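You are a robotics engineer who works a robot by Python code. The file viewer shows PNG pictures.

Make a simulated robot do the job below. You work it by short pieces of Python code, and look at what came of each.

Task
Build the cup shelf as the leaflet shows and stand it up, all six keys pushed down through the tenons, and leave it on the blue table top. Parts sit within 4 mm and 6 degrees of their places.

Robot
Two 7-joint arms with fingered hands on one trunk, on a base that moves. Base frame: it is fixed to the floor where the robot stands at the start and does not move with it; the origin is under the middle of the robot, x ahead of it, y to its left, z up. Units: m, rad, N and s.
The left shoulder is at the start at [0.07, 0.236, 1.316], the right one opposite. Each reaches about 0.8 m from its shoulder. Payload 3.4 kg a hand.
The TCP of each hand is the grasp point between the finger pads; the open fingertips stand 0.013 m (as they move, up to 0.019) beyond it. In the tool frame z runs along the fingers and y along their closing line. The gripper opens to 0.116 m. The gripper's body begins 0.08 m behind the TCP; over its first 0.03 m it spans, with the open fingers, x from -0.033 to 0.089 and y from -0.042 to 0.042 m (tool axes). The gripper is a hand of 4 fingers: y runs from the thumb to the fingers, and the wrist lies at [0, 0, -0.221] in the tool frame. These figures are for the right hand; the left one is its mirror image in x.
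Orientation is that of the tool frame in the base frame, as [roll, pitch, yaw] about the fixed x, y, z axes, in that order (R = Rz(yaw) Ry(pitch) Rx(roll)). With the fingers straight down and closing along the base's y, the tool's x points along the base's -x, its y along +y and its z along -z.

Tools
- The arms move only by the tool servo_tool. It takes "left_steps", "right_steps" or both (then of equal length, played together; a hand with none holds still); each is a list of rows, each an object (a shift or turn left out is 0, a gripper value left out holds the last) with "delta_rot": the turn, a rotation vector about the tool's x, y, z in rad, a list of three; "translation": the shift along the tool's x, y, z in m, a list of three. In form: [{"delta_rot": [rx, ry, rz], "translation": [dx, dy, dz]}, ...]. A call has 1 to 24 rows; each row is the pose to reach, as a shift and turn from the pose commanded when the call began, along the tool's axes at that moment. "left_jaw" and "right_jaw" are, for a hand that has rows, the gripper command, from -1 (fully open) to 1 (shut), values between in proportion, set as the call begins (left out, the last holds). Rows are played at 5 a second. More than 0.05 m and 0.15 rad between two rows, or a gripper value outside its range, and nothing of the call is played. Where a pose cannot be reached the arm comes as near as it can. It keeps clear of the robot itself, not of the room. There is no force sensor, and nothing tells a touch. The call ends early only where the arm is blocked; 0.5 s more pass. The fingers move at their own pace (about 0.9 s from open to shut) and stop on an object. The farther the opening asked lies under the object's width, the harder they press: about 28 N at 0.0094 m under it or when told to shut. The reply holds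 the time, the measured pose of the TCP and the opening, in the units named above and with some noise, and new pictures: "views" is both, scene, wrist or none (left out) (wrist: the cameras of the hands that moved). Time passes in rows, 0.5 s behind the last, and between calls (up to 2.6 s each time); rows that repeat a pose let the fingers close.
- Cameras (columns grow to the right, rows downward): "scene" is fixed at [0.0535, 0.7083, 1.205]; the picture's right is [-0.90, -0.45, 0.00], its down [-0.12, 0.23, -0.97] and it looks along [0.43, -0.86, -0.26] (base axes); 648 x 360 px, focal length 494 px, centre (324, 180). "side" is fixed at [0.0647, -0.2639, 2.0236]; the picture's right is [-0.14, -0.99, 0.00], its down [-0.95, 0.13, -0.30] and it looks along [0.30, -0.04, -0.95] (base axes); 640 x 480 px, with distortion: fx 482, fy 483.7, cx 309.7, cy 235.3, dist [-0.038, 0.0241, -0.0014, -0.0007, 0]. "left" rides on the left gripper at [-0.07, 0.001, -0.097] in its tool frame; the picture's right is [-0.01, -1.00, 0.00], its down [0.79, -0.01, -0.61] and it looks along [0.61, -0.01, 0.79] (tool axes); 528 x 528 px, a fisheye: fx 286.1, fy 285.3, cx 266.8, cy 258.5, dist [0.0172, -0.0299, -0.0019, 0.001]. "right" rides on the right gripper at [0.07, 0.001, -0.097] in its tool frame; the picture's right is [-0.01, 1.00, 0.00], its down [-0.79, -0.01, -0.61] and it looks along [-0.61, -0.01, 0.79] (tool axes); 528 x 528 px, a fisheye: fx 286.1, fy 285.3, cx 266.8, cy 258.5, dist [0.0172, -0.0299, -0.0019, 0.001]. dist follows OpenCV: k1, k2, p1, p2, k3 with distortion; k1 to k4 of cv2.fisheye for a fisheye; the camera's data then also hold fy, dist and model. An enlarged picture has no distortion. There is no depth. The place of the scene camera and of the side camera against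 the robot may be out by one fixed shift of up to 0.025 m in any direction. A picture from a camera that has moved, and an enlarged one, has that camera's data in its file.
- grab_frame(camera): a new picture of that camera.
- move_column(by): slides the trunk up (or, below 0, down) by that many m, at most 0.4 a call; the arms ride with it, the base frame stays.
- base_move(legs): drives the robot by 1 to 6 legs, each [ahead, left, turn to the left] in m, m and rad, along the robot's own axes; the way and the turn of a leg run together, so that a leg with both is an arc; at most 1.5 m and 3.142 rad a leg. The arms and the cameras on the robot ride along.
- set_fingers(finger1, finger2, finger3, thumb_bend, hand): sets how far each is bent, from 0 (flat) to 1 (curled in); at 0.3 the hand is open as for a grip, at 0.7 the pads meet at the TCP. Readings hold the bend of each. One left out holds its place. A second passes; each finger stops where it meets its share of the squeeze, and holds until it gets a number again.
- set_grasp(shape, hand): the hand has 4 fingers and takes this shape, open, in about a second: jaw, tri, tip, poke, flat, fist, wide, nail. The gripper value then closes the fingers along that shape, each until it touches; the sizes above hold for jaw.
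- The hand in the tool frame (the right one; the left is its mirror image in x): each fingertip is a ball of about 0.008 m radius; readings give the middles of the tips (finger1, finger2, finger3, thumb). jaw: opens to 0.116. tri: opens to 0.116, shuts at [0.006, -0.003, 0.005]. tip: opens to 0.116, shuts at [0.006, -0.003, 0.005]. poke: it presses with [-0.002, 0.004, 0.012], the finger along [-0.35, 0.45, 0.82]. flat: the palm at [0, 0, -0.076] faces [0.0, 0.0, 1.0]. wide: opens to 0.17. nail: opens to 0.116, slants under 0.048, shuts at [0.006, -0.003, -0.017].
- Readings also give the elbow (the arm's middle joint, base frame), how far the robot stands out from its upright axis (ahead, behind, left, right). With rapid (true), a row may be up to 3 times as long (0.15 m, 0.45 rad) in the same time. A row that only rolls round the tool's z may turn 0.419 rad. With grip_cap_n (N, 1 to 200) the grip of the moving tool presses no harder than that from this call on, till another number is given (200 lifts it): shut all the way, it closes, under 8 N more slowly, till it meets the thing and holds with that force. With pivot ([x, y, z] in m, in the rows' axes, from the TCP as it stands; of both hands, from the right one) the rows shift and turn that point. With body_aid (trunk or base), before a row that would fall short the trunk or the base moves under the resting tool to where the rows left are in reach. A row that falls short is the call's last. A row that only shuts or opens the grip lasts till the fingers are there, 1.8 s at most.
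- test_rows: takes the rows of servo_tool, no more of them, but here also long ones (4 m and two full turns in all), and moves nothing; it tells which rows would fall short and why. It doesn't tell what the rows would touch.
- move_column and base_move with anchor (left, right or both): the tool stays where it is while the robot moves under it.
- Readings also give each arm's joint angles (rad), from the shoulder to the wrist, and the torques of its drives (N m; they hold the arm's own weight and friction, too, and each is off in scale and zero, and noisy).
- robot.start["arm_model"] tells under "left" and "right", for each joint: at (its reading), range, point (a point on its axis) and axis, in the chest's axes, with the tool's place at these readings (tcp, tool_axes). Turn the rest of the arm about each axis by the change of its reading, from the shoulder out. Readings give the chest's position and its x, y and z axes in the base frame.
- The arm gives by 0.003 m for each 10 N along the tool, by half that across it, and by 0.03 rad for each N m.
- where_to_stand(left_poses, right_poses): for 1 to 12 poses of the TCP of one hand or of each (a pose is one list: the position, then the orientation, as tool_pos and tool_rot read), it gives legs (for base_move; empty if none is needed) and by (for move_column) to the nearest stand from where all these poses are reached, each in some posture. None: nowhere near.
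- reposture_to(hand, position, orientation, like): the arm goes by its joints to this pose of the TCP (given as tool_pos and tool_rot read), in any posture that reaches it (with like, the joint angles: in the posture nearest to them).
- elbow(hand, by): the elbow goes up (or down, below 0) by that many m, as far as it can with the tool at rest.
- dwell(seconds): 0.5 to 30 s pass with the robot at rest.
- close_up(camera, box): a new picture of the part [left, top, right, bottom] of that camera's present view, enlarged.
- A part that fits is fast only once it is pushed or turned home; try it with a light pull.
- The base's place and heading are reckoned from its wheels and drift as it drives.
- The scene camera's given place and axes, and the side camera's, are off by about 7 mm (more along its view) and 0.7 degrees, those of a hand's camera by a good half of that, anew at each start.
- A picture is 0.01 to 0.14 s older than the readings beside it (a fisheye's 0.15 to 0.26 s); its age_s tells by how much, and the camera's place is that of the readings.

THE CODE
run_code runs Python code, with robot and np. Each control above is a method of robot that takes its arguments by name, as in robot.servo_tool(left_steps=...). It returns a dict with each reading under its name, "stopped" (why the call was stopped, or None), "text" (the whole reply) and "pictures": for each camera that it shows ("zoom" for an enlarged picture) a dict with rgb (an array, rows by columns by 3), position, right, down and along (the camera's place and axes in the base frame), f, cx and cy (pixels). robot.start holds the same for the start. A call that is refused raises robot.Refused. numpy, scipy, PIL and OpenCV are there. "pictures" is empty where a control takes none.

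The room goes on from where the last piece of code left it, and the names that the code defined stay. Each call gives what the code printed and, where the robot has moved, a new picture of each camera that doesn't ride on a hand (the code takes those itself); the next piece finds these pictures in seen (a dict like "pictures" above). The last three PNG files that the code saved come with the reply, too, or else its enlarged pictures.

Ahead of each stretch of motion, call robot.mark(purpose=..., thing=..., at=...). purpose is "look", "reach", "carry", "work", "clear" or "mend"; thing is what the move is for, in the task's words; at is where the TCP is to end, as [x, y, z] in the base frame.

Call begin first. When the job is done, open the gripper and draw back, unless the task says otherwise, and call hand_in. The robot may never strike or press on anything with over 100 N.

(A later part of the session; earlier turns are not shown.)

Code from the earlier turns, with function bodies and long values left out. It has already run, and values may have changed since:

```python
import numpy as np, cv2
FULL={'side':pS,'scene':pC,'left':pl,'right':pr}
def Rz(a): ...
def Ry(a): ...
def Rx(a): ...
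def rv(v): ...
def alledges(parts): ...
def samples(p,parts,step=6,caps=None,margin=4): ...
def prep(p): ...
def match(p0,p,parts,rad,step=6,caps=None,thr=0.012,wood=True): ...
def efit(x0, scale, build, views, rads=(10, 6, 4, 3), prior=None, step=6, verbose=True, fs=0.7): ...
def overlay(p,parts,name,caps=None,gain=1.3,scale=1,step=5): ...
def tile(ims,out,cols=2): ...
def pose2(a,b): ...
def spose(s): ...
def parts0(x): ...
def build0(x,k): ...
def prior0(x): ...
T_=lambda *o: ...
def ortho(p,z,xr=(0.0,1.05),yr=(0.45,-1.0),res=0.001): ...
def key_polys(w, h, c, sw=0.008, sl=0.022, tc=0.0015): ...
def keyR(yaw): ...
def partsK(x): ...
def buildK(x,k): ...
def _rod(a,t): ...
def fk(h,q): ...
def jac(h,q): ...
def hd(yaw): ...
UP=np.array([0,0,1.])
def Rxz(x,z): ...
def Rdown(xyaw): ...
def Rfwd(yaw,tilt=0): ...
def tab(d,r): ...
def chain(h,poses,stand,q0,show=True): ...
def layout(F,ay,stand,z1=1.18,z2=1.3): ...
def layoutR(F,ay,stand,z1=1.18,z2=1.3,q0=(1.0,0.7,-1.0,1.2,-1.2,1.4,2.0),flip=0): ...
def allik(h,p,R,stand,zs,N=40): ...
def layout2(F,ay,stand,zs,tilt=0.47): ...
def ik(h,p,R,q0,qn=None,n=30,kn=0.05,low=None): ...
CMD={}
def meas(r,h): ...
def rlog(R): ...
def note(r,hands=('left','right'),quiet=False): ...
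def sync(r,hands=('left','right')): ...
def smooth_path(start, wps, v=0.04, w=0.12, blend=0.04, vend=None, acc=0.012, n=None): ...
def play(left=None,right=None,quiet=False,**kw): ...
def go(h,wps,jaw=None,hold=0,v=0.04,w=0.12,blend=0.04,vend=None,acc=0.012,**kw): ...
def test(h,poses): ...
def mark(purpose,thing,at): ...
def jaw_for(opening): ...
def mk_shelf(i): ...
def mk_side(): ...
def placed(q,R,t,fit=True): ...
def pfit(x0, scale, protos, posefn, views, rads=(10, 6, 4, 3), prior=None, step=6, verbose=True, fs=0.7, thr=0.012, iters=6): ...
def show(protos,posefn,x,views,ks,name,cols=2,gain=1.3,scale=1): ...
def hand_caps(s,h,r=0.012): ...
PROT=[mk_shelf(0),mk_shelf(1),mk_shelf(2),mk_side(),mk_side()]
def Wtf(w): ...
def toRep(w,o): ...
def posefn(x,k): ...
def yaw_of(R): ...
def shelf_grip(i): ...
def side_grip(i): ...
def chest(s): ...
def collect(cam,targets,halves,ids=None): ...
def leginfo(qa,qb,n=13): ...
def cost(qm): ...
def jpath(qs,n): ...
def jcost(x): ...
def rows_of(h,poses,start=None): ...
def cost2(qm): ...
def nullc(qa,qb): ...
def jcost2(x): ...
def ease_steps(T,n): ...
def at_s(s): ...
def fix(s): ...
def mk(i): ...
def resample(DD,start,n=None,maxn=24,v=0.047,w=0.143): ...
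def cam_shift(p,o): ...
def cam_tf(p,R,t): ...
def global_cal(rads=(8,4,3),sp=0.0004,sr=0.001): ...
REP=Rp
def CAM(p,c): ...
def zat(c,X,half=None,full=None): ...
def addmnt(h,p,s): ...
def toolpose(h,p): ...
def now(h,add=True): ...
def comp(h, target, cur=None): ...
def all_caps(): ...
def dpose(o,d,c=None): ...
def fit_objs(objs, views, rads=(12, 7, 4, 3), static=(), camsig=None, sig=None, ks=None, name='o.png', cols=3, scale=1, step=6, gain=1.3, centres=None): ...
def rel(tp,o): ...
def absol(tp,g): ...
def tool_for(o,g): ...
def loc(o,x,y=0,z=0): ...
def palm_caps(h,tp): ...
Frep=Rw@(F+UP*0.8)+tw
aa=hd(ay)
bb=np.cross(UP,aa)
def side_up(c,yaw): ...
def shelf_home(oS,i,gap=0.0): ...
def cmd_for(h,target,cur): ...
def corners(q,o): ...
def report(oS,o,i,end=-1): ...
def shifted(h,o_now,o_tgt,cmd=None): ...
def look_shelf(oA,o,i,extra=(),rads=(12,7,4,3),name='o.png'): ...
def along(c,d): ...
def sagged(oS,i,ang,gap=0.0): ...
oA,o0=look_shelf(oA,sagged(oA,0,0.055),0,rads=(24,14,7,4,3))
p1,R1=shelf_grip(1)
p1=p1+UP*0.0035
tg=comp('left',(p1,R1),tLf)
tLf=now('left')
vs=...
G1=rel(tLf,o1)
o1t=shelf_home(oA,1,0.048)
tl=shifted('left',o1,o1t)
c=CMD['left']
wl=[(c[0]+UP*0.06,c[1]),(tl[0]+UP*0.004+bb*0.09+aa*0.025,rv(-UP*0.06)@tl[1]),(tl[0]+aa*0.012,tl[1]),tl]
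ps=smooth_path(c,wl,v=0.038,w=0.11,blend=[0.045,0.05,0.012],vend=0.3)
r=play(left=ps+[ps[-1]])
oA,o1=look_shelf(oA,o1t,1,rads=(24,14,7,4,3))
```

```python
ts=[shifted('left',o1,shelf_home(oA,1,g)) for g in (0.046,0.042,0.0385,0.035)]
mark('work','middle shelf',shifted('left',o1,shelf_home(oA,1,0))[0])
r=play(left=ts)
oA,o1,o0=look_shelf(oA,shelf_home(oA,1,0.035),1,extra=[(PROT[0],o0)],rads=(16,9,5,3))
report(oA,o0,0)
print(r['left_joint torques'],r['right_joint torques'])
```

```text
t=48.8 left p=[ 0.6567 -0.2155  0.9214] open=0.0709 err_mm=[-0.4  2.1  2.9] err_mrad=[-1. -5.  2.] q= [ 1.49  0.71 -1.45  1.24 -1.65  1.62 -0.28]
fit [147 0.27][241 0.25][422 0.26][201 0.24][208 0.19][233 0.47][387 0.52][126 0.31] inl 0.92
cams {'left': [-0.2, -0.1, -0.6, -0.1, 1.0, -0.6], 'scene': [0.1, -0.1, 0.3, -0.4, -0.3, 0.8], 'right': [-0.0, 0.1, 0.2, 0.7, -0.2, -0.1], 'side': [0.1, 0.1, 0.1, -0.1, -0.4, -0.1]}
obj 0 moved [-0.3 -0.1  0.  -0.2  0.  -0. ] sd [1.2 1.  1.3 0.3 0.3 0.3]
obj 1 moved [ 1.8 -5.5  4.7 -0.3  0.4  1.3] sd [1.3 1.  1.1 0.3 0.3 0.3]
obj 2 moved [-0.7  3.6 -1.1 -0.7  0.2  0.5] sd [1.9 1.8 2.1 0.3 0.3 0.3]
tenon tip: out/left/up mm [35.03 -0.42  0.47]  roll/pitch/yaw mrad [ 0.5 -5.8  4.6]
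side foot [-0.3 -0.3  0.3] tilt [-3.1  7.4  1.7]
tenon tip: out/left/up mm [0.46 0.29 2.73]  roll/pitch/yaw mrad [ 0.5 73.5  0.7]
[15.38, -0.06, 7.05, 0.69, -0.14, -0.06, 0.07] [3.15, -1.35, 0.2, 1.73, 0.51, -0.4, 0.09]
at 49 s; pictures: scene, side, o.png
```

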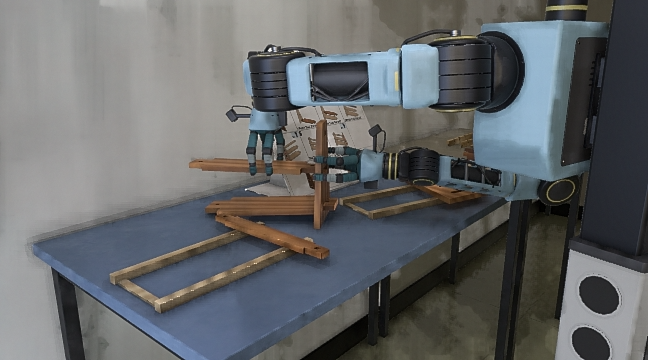

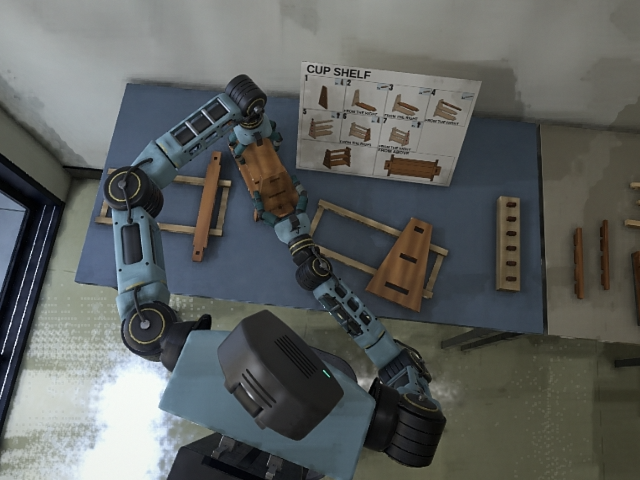

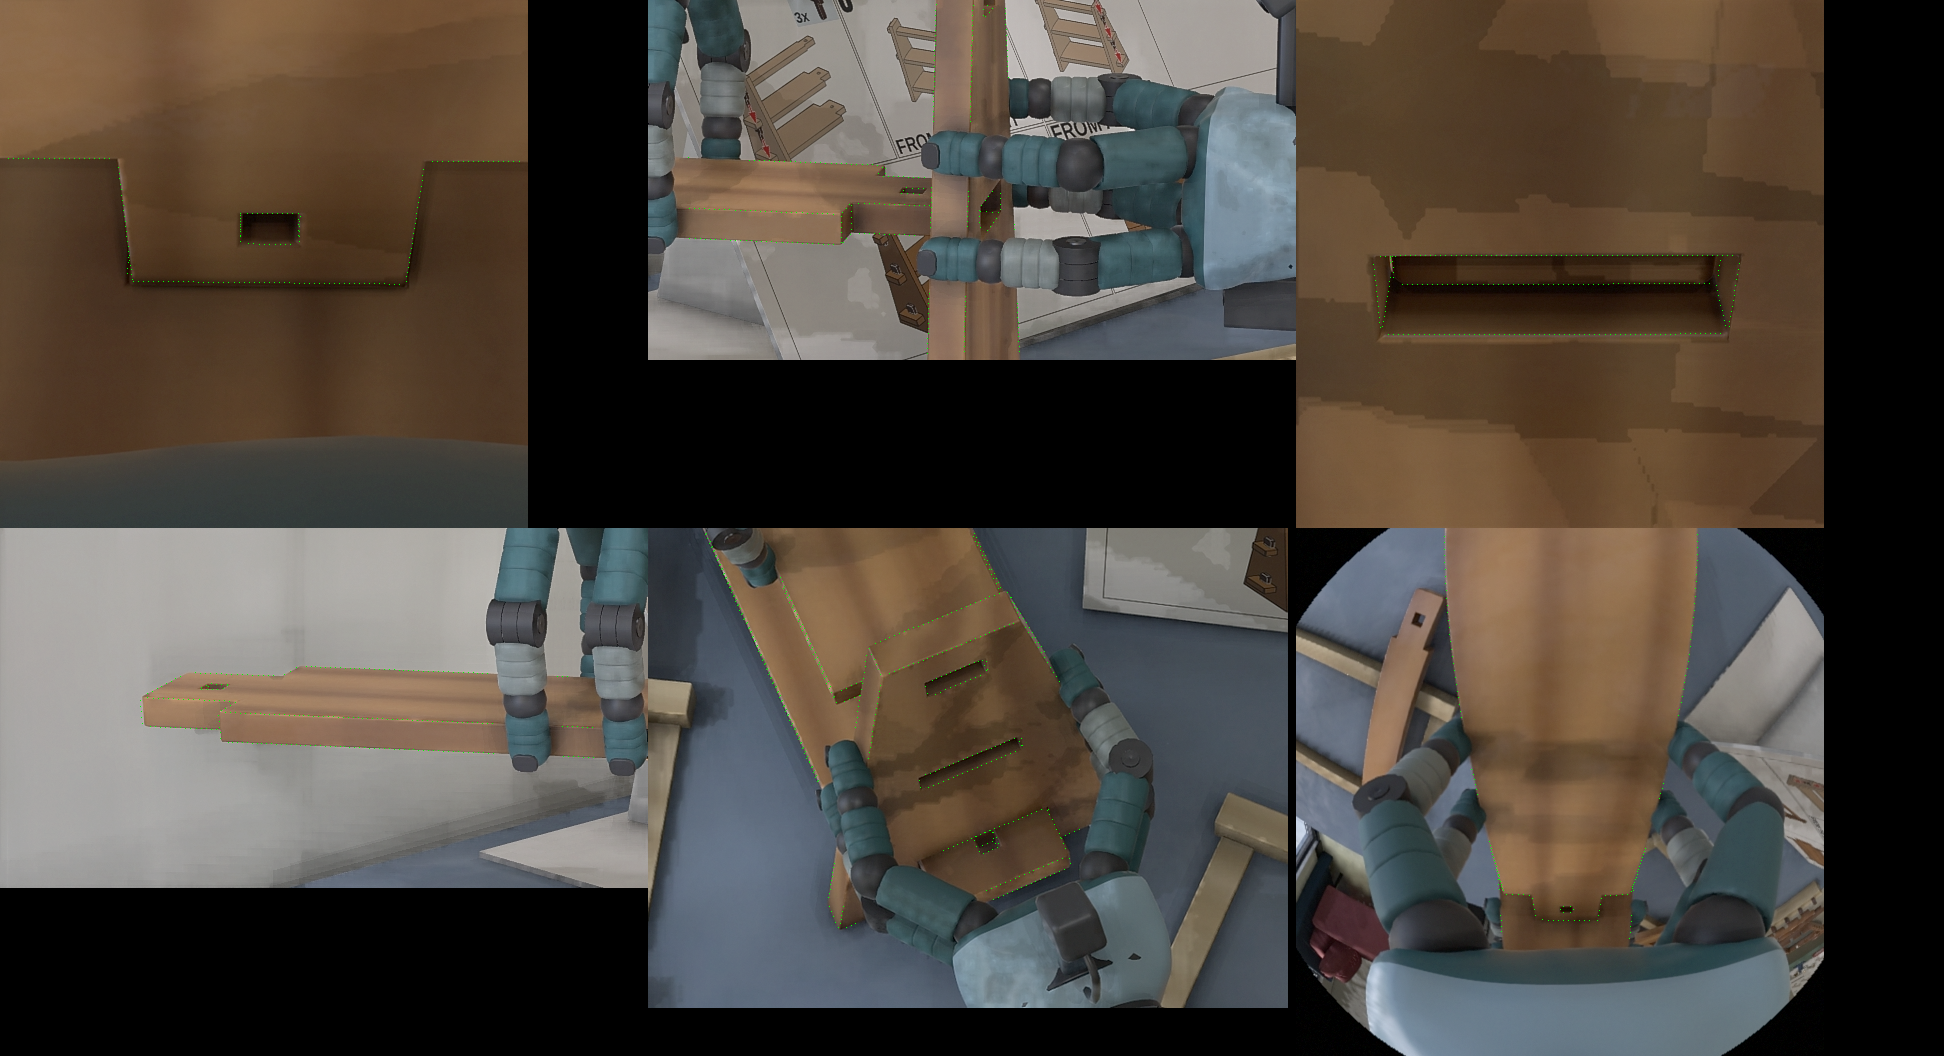

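```python
w1=shifted('left',o1,sagged(oA,1,0.02,0.003)); w2=shifted('left',o1,sagged(oA,1,0.04,-0.002)); w3=shifted('left',o1,sagged(oA,1,0.068,-0.0035))
ps=smooth_path(CMD['left'],[w1,w2,w3],v=0.008,acc=0.004,w=0.03,blend=0.003,vend=0.4)
r=play(left=ps+[ps[-1]])
oA,o1,o0=look_shelf(oA,sagged(oA,1,0.062),1,extra=[(PROT[0],o0)],rads=(20,12,6,3))
report(oA,o0,0)
print(r['left_joint torques'],r['right_joint torques'])
```

```text
t=50.8 left p=[ 0.6221 -0.2255  0.9147] open=0.0709 err_mm=[1.9 2.6 3. ] err_mrad=[-2. -8.  2.] q= [ 1.46  0.74 -1.43  1.34 -1.6   1.63 -0.21]
fit [86 0.13][207 0.29][400 0.28][274 0.21][300 0.24][253 0.50][388 0.57][112 0.27] inl 0.93
cams {'left': [0.3, -0.2, 0.2, 0.2, 0.1, 0.2], 'scene': [-0.1, -0.2, 0.1, 0.2, 0.1, -0.4], 'right': [0.2, 0.1, -0.1, -0.3, -0.3, 0.1], 'side': [-0.4, 0.2, -0.2, -0.1, 0.2, 0.1]}
obj 0 moved [ 1.3 -6.9 -0.6  0.1  0.7 -0.6] sd [1.2 1.1 1.4 0.3 0.3 0.3]
obj 1 moved [-1.   1.  -1.3 -1.1  0.5 -1.6] sd [1.2 0.9 1.1 0.3 0.3 0.3]
obj 2 moved [ 2.4 -8.4  1.7  0.2  0.5 -0.2] sd [1.8 1.3 2.3 0.3 0.3 0.3]
tenon tip: out/left/up mm [0.12 0.31 1.9 ]  roll/pitch/yaw mrad [-0.1 70.2 -0.7]
side foot [-0.2  0.4 -0.3] tilt [-1.8  0.5  1.1]
tenon tip: out/left/up mm [ 0.59 -0.2   1.96]  roll/pitch/yaw mrad [ 1.  71.7  3. ]
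[13.16, -3.12, 7.04, 2.76, 1.77, 0.29, -0.1] [2.92, -2.32, 0.45, 1.22, 0.48, -0.39, 0.11]
at 51 s; pictures: scene, side, o.png
```

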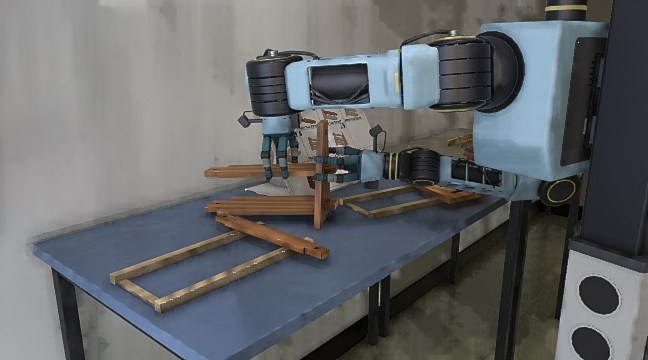

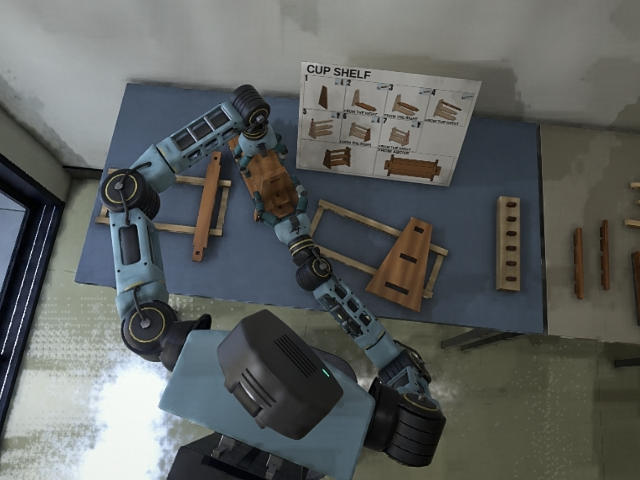

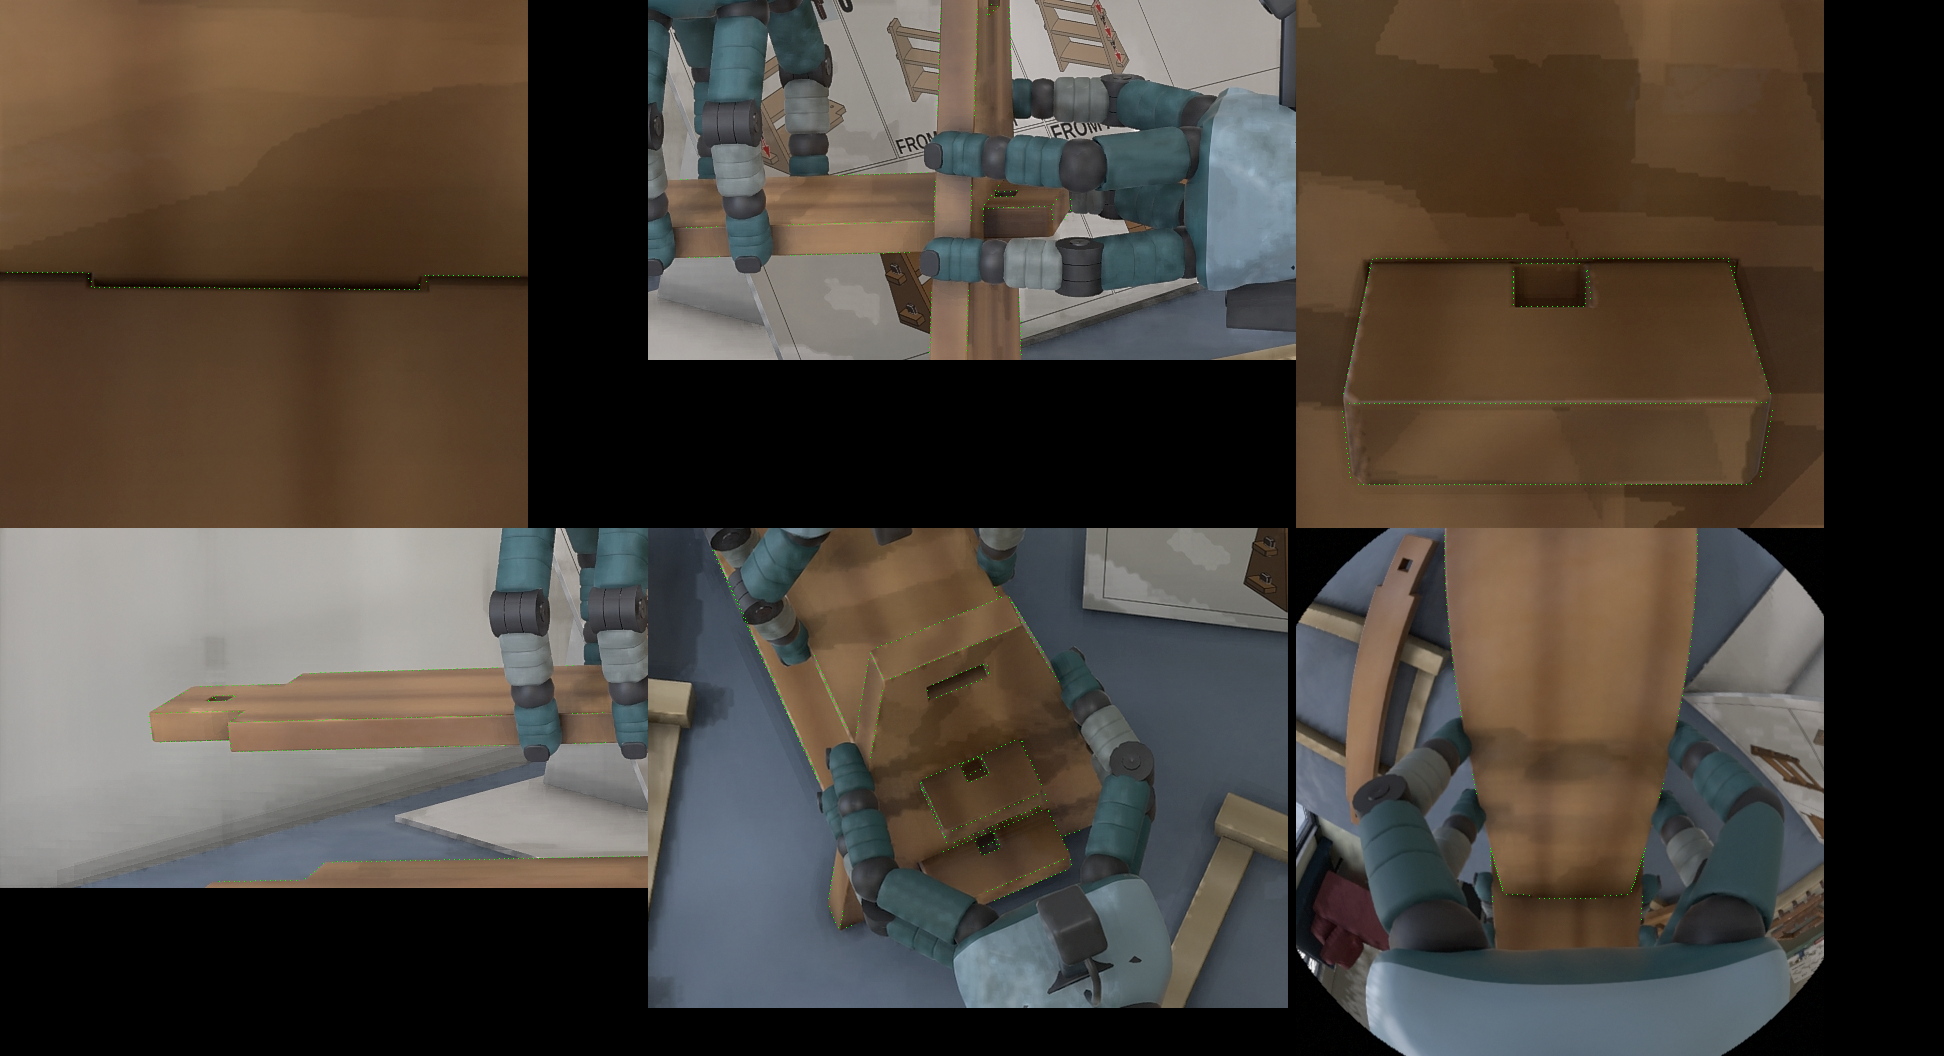

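```python
mark('clear','middle shelf',CMD['left'][0]+UP*0.04)
cH=CMD['left']
r=play(left=[along(cH,0.0015),along(cH,0.003),along(cH,0.003)],left_jaw=jaw_for(0.1)); print(r['left_fingertips'])
GX=0.031; p2,R2=shelf_grip(2); p2=p2+UP*0.002
tLf=now('left'); c=CMD['left']; tg=comp('left',(p2,R2),tLf)
wl=[(c[0]+UP*0.04+aa*0.006,c[1]),(c[0]+UP*0.035+bb*0.125+aa*0.0,rv(-UP*0.25)@c[1]),(tg[0]+UP*0.055+[0.012,0.012,0],tg[1]),(tg[0]+UP*0.018,tg[1])]
ps=smooth_path(c,wl,v=0.038,w=0.11,blend=[0.02,0.05,0.03],vend=0.4)
for a in ps: print(np.round(a[0],3),'s/lat',np.round([(a[0]-Frep)@aa,(a[0]-Frep)@bb],3))
print(p2,(p2-Frep)@aa,(p2-Frep)@bb)
```

```text
t=51.8 left p=[ 0.6221 -0.2259  0.9151] open=0.1011 err_mm=[-1.   1.4  3.4] err_mrad=[-4. -5. -4.] q= [ 1.46  0.74 -1.43  1.33 -1.59  1.63 -0.22]
[[-0.0192, 0.0605, 0.005], [0.019, 0.0592, 0.0046], [0.019, -0.057, 0.0053], [-0.0174, -0.0583, 0.0037]]
[ 0.625 -0.227  0.924] s/lat [ 0.096 -0.002]
[ 0.627 -0.222  0.946] s/lat [0.099 0.003]
[ 0.617 -0.189  0.95 ] s/lat [0.098 0.037]
[ 0.605 -0.153  0.949] s/lat [0.097 0.075]
[ 0.592 -0.118  0.942] s/lat [0.093 0.112]
[ 0.578 -0.09   0.926] s/lat [0.087 0.142]
[ 0.565 -0.071  0.906] s/lat [0.08  0.164]
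[ 0.555 -0.056  0.888] s/lat [0.074 0.181]
[ 0.546 -0.051  0.87 ] s/lat [0.067 0.189]
[ 0.541 -0.052  0.855] s/lat [0.062 0.19 ]
[ 0.537 -0.055  0.845] s/lat [0.058 0.188]
[ 0.535 -0.057  0.839] s/lat [0.055 0.186]
[ 0.5349 -0.0558  0.8239] 0.05502175651738578 0.18713712515609196
at 52 s; pictures: scene, side
```

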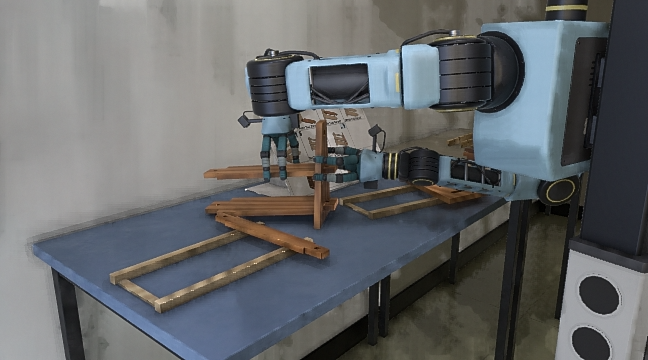

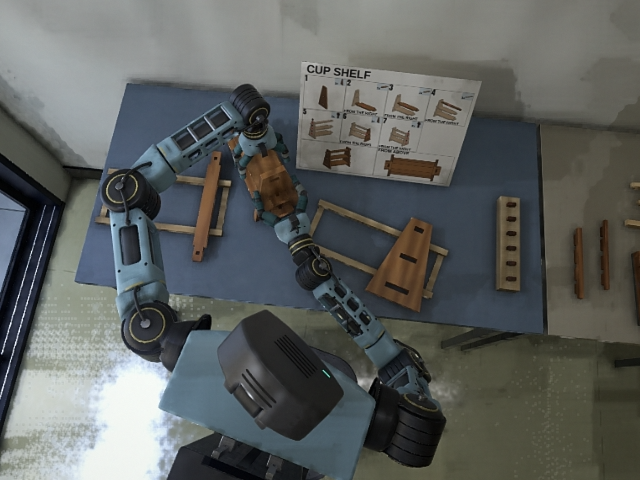

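```python
mark('reach','top shelf',p2)
r=play(left=ps)
tLf=now('left'); print(np.round(tLf[1].T@(p2-tLf[0])*1000,1),np.round(rlog(R2@tLf[1].T)*1000,1))
tg=comp('left',(p2,R2),tLf)
r=go('left',[tg],jaw=jaw_for(0.05),v=0.01,acc=0.005)
r=play(left=[CMD['left']],left_jaw=1); print(r['left_fingertips'])
tLf=now('left')
vs=[('left',zat('left',loc(REP[2],-0.11),half=60)),('left',FULL['left']),('scene',zat('scene',loc(REP[2],-0.1))),('scene',zat('scene',loc(REP[2],0.1)))]
o2,=fit_objs([(PROT[2],REP[2])],vs,cols=2,camsig=0.0005)
G2=rel(tLf,o2); print(G2)
```

```text
t=54.7 left p=[ 0.534  -0.0562  0.8403] open=0.1003 err_mm=[-1.4  0.4  1.4] err_mrad=[-3. -3.  1.] q= [ 1.23  1.44 -1.49  2.06 -1.74  1.37 -0.69]
[-0.8  1.1 16.8] [-1.4  2.2 -7.9]
t=56.0 left p=[ 0.5358 -0.0562  0.8235] open=0.0473 err_mm=[-0.7 -0.5  1.4] err_mrad=[-5. -2.  1.] q= [ 1.2   1.42 -1.5   2.04 -1.76  1.33 -0.7 ]
t=57.8 left p=[ 0.5358 -0.0562  0.8232] open=0.0297 err_mm=[-0.7 -0.5  1.1] err_mrad=[-5. -2.  1.] q= [ 1.2   1.42 -1.5   2.04 -1.76  1.33 -0.7 ]
[[-0.0193, 0.0217, 0.0045], [0.0188, 0.0228, 0.0037], [0.0183, -0.0203, 0.0034], [-0.0187, -0.0214, 0.0029]]
fit [94 0.20][61 0.22][163 0.28][154 0.26] inl 0.94
cams {'left': [0.0, 0.1, -0.0, 0.2, 0.1, -0.1], 'scene': [-0.0, -0.1, 0.0, -0.2, -0.1, 0.1]}
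obj 0 moved [-11.7   3.6  -5.5   0.9   0.    0.1] sd [3.8 1.5 1.  0.5 0.5 0.4]
(array([[-1.    , -0.0047, -0.0012],
       [-0.0048,  0.9999,  0.0127],
       [ 0.0012,  0.0127, -0.9999]]), array([-0.0323,  0.0007,  0.0019]))
at 58 s; pictures: scene, side, o.png
```

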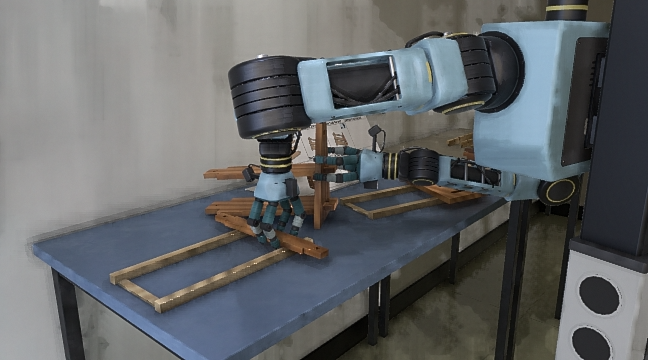

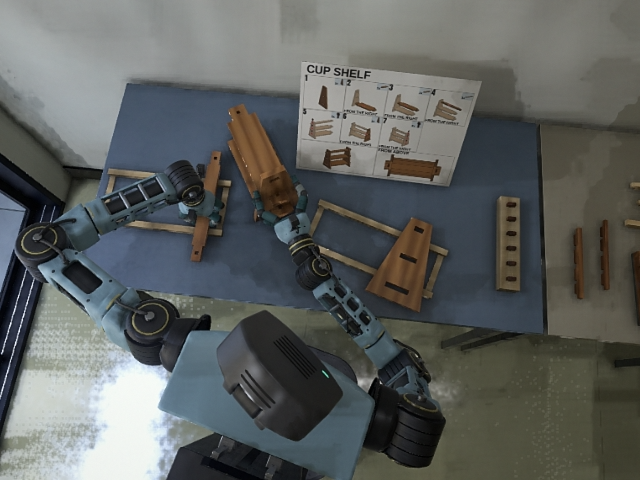

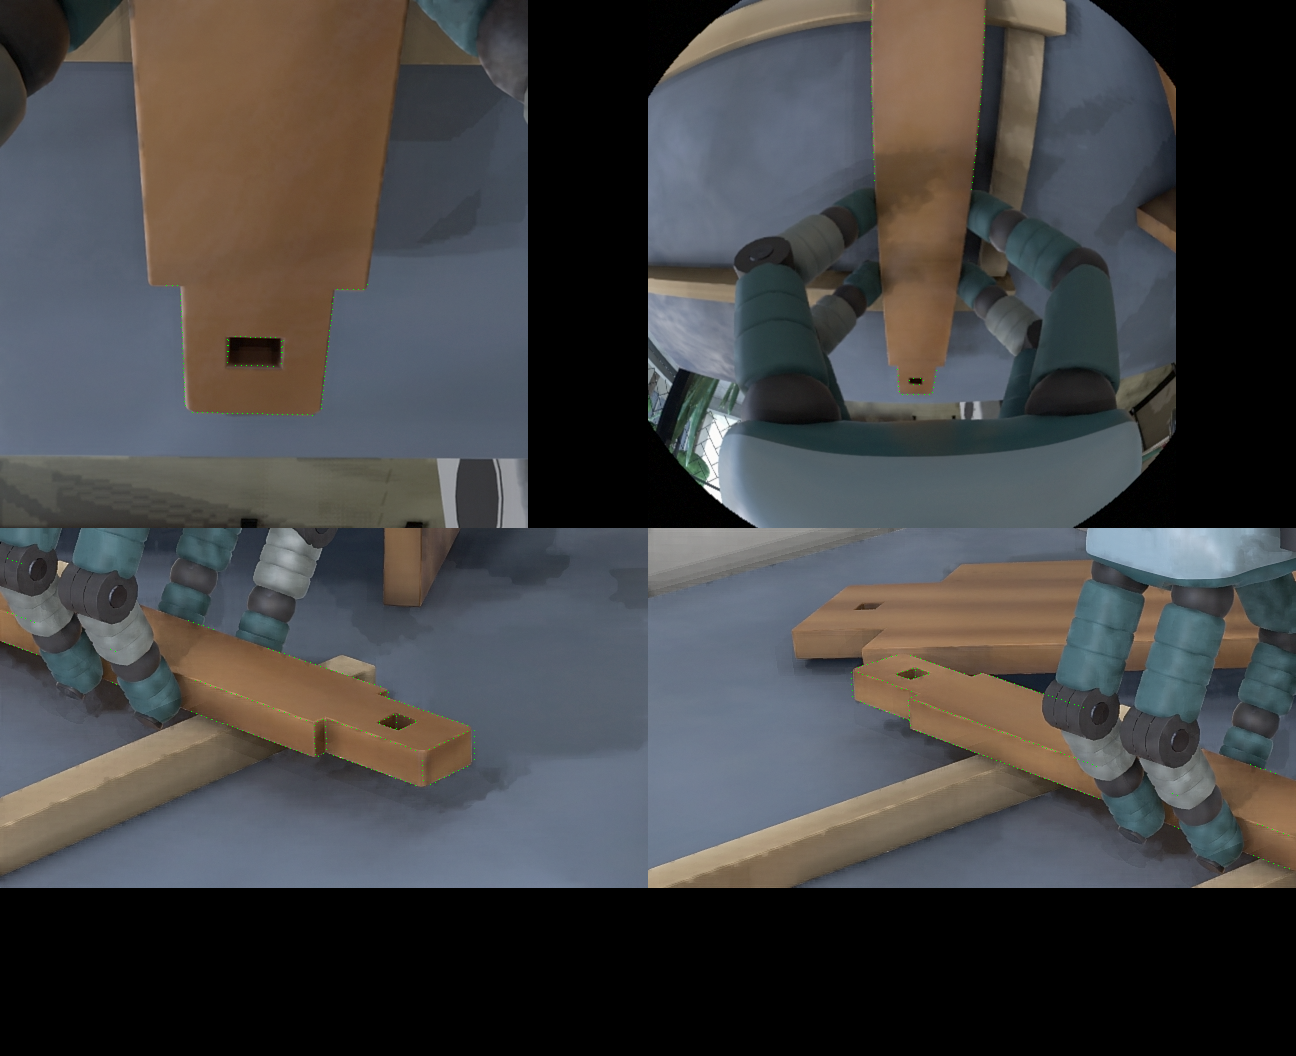

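```python
def hand_caps(s,h,r=0.0115):
    p,R=meas(s,h); out=[]
    for t in np.array(s[h+'_fingertips']):
        sg=np.sign(t[1]) if abs(t[1])>0.002 else 1
        base=np.array([np.sign(t[0])*0.019,sg*0.028,-0.082]); d=t-base; L=np.linalg.norm(d[1:]); a,b=0.052,0.048
        k=(a*a-b*b+L*L)/(2*L); hgt=np.sqrt(max(a*a-k*k,0)); u=d/np.linalg.norm(d); n=np.array([0,u[2],-u[1]])*sg
        mid=base+u*k+n*hgt
        out+=[(p+R@t,p+R@mid,r),(p+R@mid,p+R@base,r+0.003)]
    return out
o2t=shelf_home(oA,2,0.048); tl=shifted('left',o2,o2t); c=CMD['left']
wl=[(c[0]+UP*0.05,c[1]),(tl[0]-UP*0.01+bb*0.12+aa*0.012,rv(-UP*0.08)@tl[1]),(tl[0]+aa*0.012,tl[1]),tl]
ps=smooth_path(c,wl,v=0.038,w=0.11,blend=[0.04,0.05,0.012],vend=0.3)
for a in ps:
    o=absol(a,G2); f=lambda X:np.round([(X-Frep)@aa,(X-Frep)@bb,X[2]],3); print(f(loc(o,-0.155)),f(a[0]),f(loc(o,0.155)))
t=test('left',ps)
if 'every row' in t['text']:
    mark('carry','top shelf',tl[0])
    r=play(left=ps+[ps[-1]])
    oA,o2,o1,o0=look_shelf(oA,o2t,2,extra=[(PROT[1],o1),(PROT[0],o0)],rads=(24,14,7,4,3))
    report(oA,o1,1); report(oA,o0,0)
```

```text
[-0.048  0.251  0.833] [0.057 0.187 0.834] [0.218 0.091 0.831]
[-0.046  0.248  0.857] [0.059 0.185 0.858] [0.221 0.091 0.855]
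[-0.037  0.232  0.888] [0.072 0.176 0.89 ] [0.24  0.093 0.887]
[-0.021  0.206  0.916] [0.093 0.161 0.918] [0.269 0.096 0.915]
[-0.003  0.179  0.943] [0.115 0.146 0.945] [0.296 0.099 0.942]
[0.013 0.151 0.967] [0.134 0.13  0.969] [0.319 0.101 0.966]
[0.025 0.12  0.984] [0.147 0.107 0.985] [0.333 0.091 0.982]
[0.029 0.089 0.992] [0.151 0.082 0.993] [0.338 0.072 0.99 ]
[0.029 0.063 0.994] [0.152 0.058 0.995] [0.339 0.051 0.992]
[0.029 0.041 0.996] [0.152 0.037 0.997] [0.339 0.034 0.994]
[0.029 0.023 0.997] [0.152 0.021 0.998] [0.339 0.019 0.995]
[0.029 0.009 0.998] [0.152 0.008 0.999] [0.339 0.008 0.997]
[0.023 0.002 0.999] [0.146 0.001 1.   ] [0.333 0.002 0.997]
[0.017 0.002 0.999] [0.14  0.001 1.   ] [0.327 0.002 0.997]
every row is in reach
left fingertips at the last pose, as now bent (base frame): [[0.677, -0.186, 0.999], [0.64, -0.195, 0.999], [0.652, -0.236, 0.999], [0.688, -0.227, 1.0]]
t=61.5 left p=[ 0.665  -0.2125  1.0031] open=0.0300 err_mm=[-1.3  0.1  3.2] err_mrad=[1. 0. 0.] q= [ 1.58  0.68 -1.34  1.16 -1.66  1.8  -0.32]
fit [361 0.29][255 0.28][422 0.25][201 0.21][298 0.33][273 0.54][523 0.50][209 0.46] inl 0.9
cams {'left': [-0.7, 0.1, -0.4, 0.5, 0.8, 0.2], 'scene': [0.1, -0.1, 0.1, -0.2, -0.1, 0.1], 'right': [0.6, -0.1, 0.5, 0.1, -1.1, -0.1], 'side': [-0.0, 0.1, -0.2, -0.3, 0.3, -0.2]}
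obj 0 moved [-3.3 17.4  0.7 -0.8  0.3  0.3] sd [1.  0.9 1.5 0.3 0.3 0.3]
obj 1 moved [-5.6  4.  -1.  -1.   2.6  1.3] sd [2.9 1.2 1.1 0.3 0.3 0.3]
obj 2 moved [-10.   16.5   2.9   1.1   1.3  -1.4] sd [8.2 4.1 1.6 0.4 0.3 0.5]
obj 3 moved [-5.7 18.1 -0.8 -0.5  0.2 -1.6] sd [1.9 1.8 2.  0.3 0.3 0.3]
tenon tip: out/left/up mm [44.91  2.71  2.1 ]  roll/pitch/yaw mrad [ -5.8 -12.3  -1.8]
side foot [-1.   0.6 -0. ] tilt [-5.1 17.9  1.9]
tenon tip: out/left/up mm [0.29 0.63 2.51]  roll/pitch/yaw mrad [-6.9 71.2  1.2]
tenon tip: out/left/up mm [ 0.49 -0.16  2.43]  roll/pitch/yaw mrad [-1.  73.   1.3]
at 61 s; pictures: scene, side, o.png
```

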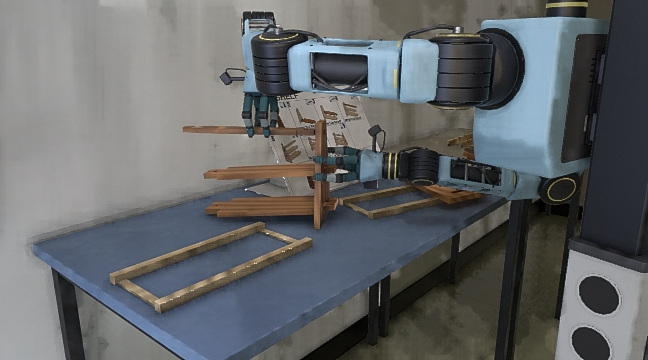

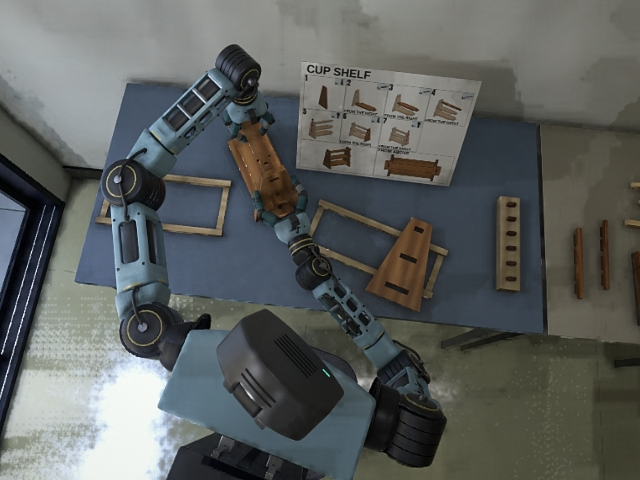

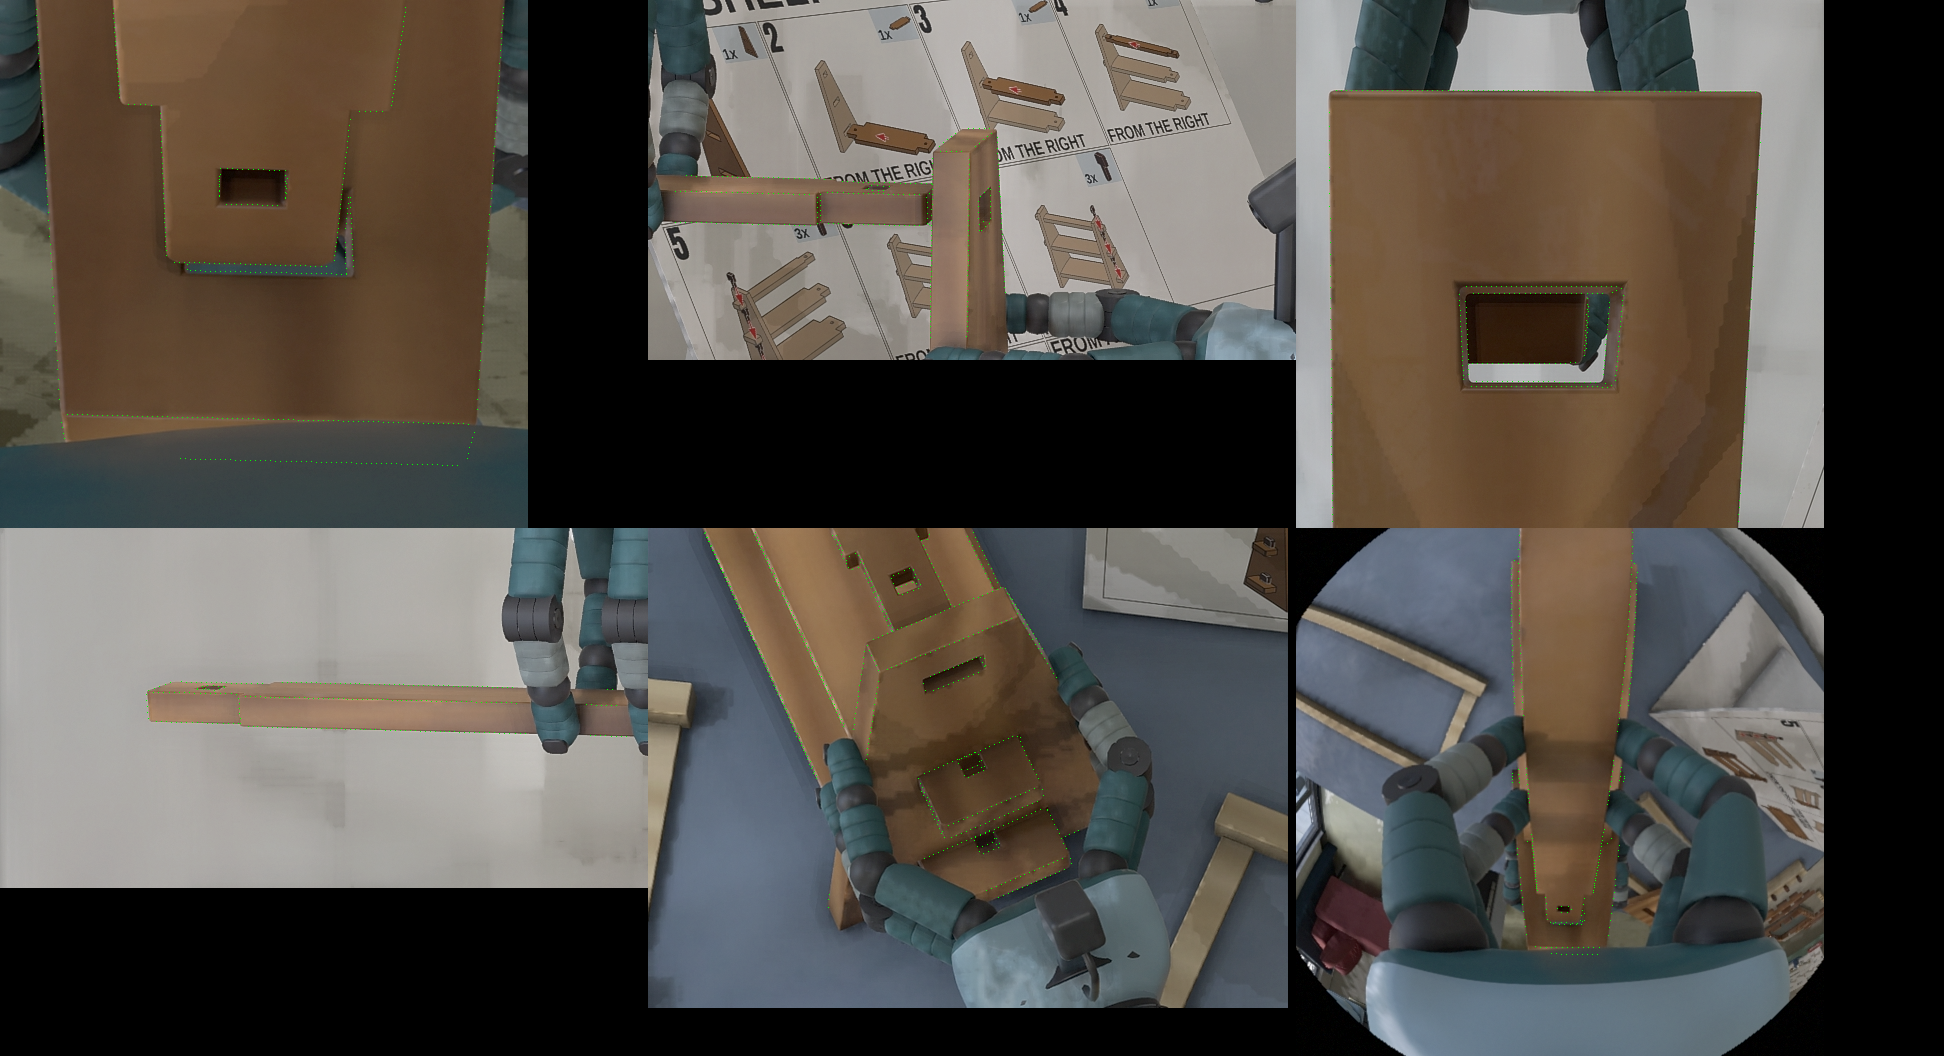

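```python
ts=[shifted('left',o2,shelf_home(oA,2,g)) for g in (0.044,0.042,0.039,0.036)]
mark('work','top shelf',shifted('left',o2,shelf_home(oA,2,0))[0])
r=play(left=ts)
oA,o2,o1,o0=look_shelf(oA,shelf_home(oA,2,0.036),2,extra=[(PROT[1],o1),(PROT[0],o0)],rads=(16,9,5,3))
print(r['left_joint torques'],r['right_joint torques'])
```

```text
t=63.1 left p=[ 0.658  -0.2174  0.9993] open=0.0300 err_mm=[-0.3 -0.   2.9] err_mrad=[-5. -4.  1.] q= [ 1.57  0.68 -1.34  1.18 -1.65  1.8  -0.3 ]
fit [366 0.33][242 0.32][438 0.26][205 0.24][304 0.38][267 0.55][537 0.41][209 0.58] inl 0.9
cams {'left': [-0.7, 0.4, -0.6, -0.0, 1.0, 0.8], 'scene': [0.0, -0.2, 0.0, -0.1, 0.1, -0.1], 'right': [0.8, -0.0, 0.5, 0.3, -1.3, -0.5], 'side': [-0.1, -0.1, -0.0, -0.1, 0.1, -0.1]}
obj 0 moved [ 0.3 -1.7 -0.5  0.3 -0.2 -0.4] sd [1.  0.9 1.5 0.3 0.3 0.3]
obj 1 moved [-4.2 -3.  -0.1  1.5  0.7 -0.5] sd [2.8 1.2 1.2 0.3 0.3 0.3]
obj 2 moved [-3.9 -2.6  0.6 -0.1 -0.1  0.1] sd [7.9 3.9 1.6 0.3 0.3 0.5]
obj 3 moved [ 0.3 -2.5  1.8  0.1 -0.1 -0.1] sd [1.9 1.8 2.  0.3 0.3 0.3]
tenon tip: out/left/up mm [37.8   0.51 -0.42]  roll/pitch/yaw mrad [-4.7 -0.1  0.3]
side foot [-0.7  0.4 -0.4] tilt [-4.8 16.1  1.4]
[15.01, -0.48, 6.26, 0.23, -0.12, 0.03, 0.02] [3.13, -1.61, 0.24, 2.07, 0.39, -0.26, 0.06]
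at 63 s; pictures: scene, side, o.png
```

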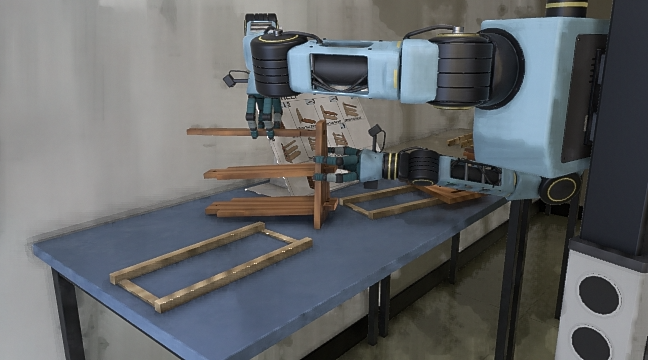

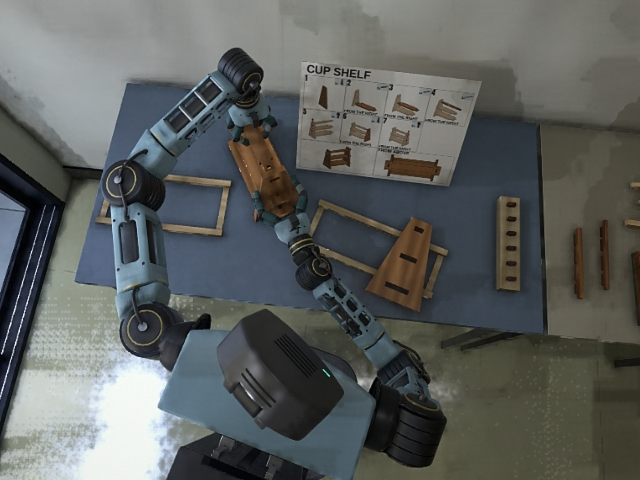

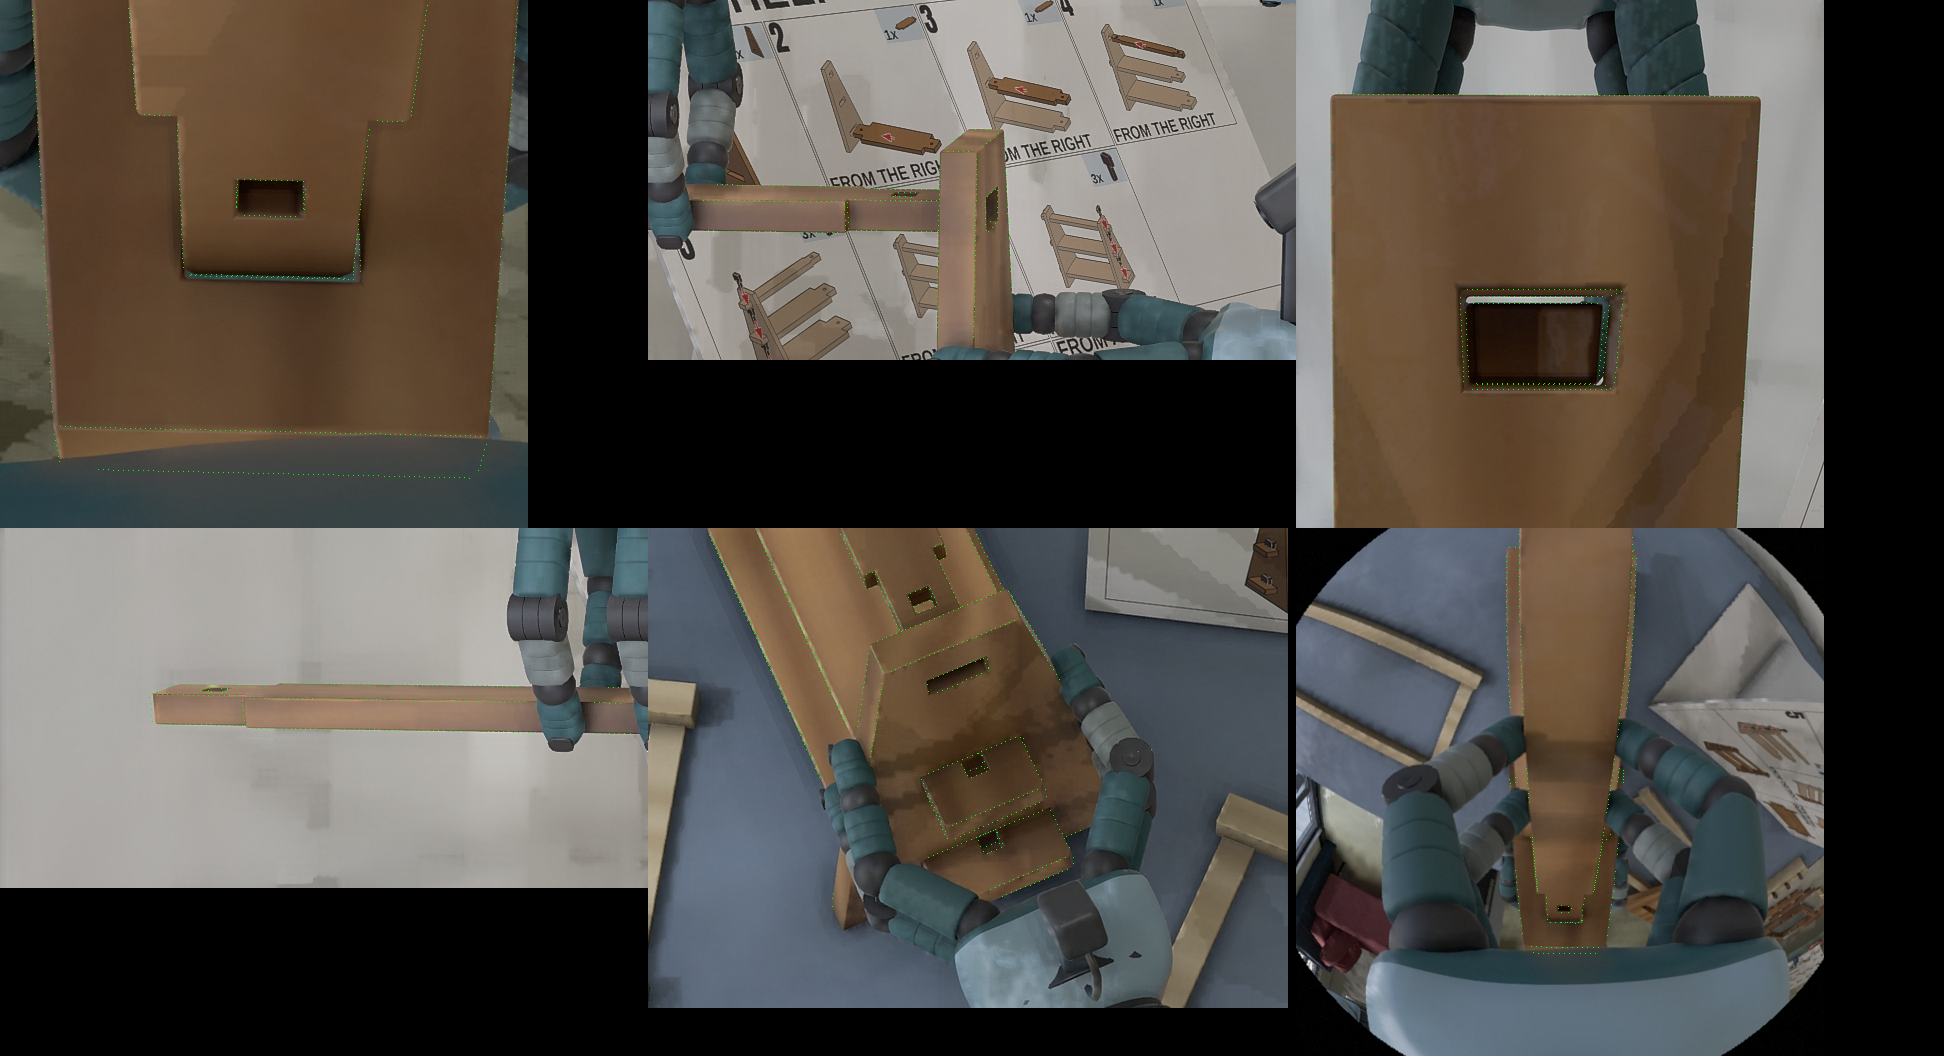

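```python
w3=shifted('left',o2,shelf_home(oA,2,-0.003))
ps=smooth_path(CMD['left'],[w3],v=0.009,acc=0.004,vend=0.3)
r=play(left=ps+[ps[-1]])
oA,o2,o1,o0=look_shelf(oA,shelf_home(oA,2,0.0),2,extra=[(PROT[1],o1),(PROT[0],o0)],rads=(20,12,6,3))
report(oA,o1,1); report(oA,o0,0)
print(r['left_joint torques'],r['right_joint torques'])
```

```text
t=65.5 left p=[ 0.6195 -0.2275  0.9993] open=0.0300 err_mm=[0.4 1.4 1.8] err_mrad=[-1. -1.  4.] q= [ 1.55  0.72 -1.32  1.37 -1.62  1.82 -0.14]
fit [240 0.25][233 0.26][426 0.25][206 0.28][248 0.32][240 0.53][562 0.48][211 0.58] inl 0.92
cams {'left': [-0.8, -0.2, -0.9, -0.6, 0.9, 1.7], 'scene': [0.1, 0.0, -0.0, -0.2, 0.0, -0.1], 'right': [0.5, -0.1, 0.6, 0.8, -0.5, -1.5], 'side': [0.2, 0.3, 0.3, -0.0, -0.5, -0.1]}
obj 0 moved [  3.9 -11.5  -0.1   0.1  -0.6  -0.3] sd [1.  1.  1.5 0.3 0.3 0.3]
obj 1 moved [ 3.3  3.7  1.1 -2.  -0.8 -0.7] sd [2.5 1.1 1.  0.3 0.3 0.3]
obj 2 moved [  7.2 -10.2  -0.6  -1.   -1.    1.1] sd [7.8 4.1 1.7 0.4 0.3 0.5]
obj 3 moved [  4.  -12.1   0.3  -0.1  -0.6   1.3] sd [1.9 1.8 2.  0.3 0.3 0.3]
tenon tip: out/left/up mm [0.33 0.32 0.37]  roll/pitch/yaw mrad [ 3.4 14.8  1.3]
side foot [-0.7 -0.1 -0.6] tilt [-0.8  4.6  1.3]
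tenon tip: out/left/up mm [0.23 0.72 2.7 ]  roll/pitch/yaw mrad [-7.7 71.8  1.7]
tenon tip: out/left/up mm [ 0.52 -0.37  2.35]  roll/pitch/yaw mrad [-1.5 71.7  4.1]
[14.04, -1.39, 6.93, 1.47, 0.7, 0.16, 0.04] [3.93, -2.32, 0.57, 2.13, 0.41, -0.27, 0.08]
at 66 s; pictures: scene, side, o.png
```

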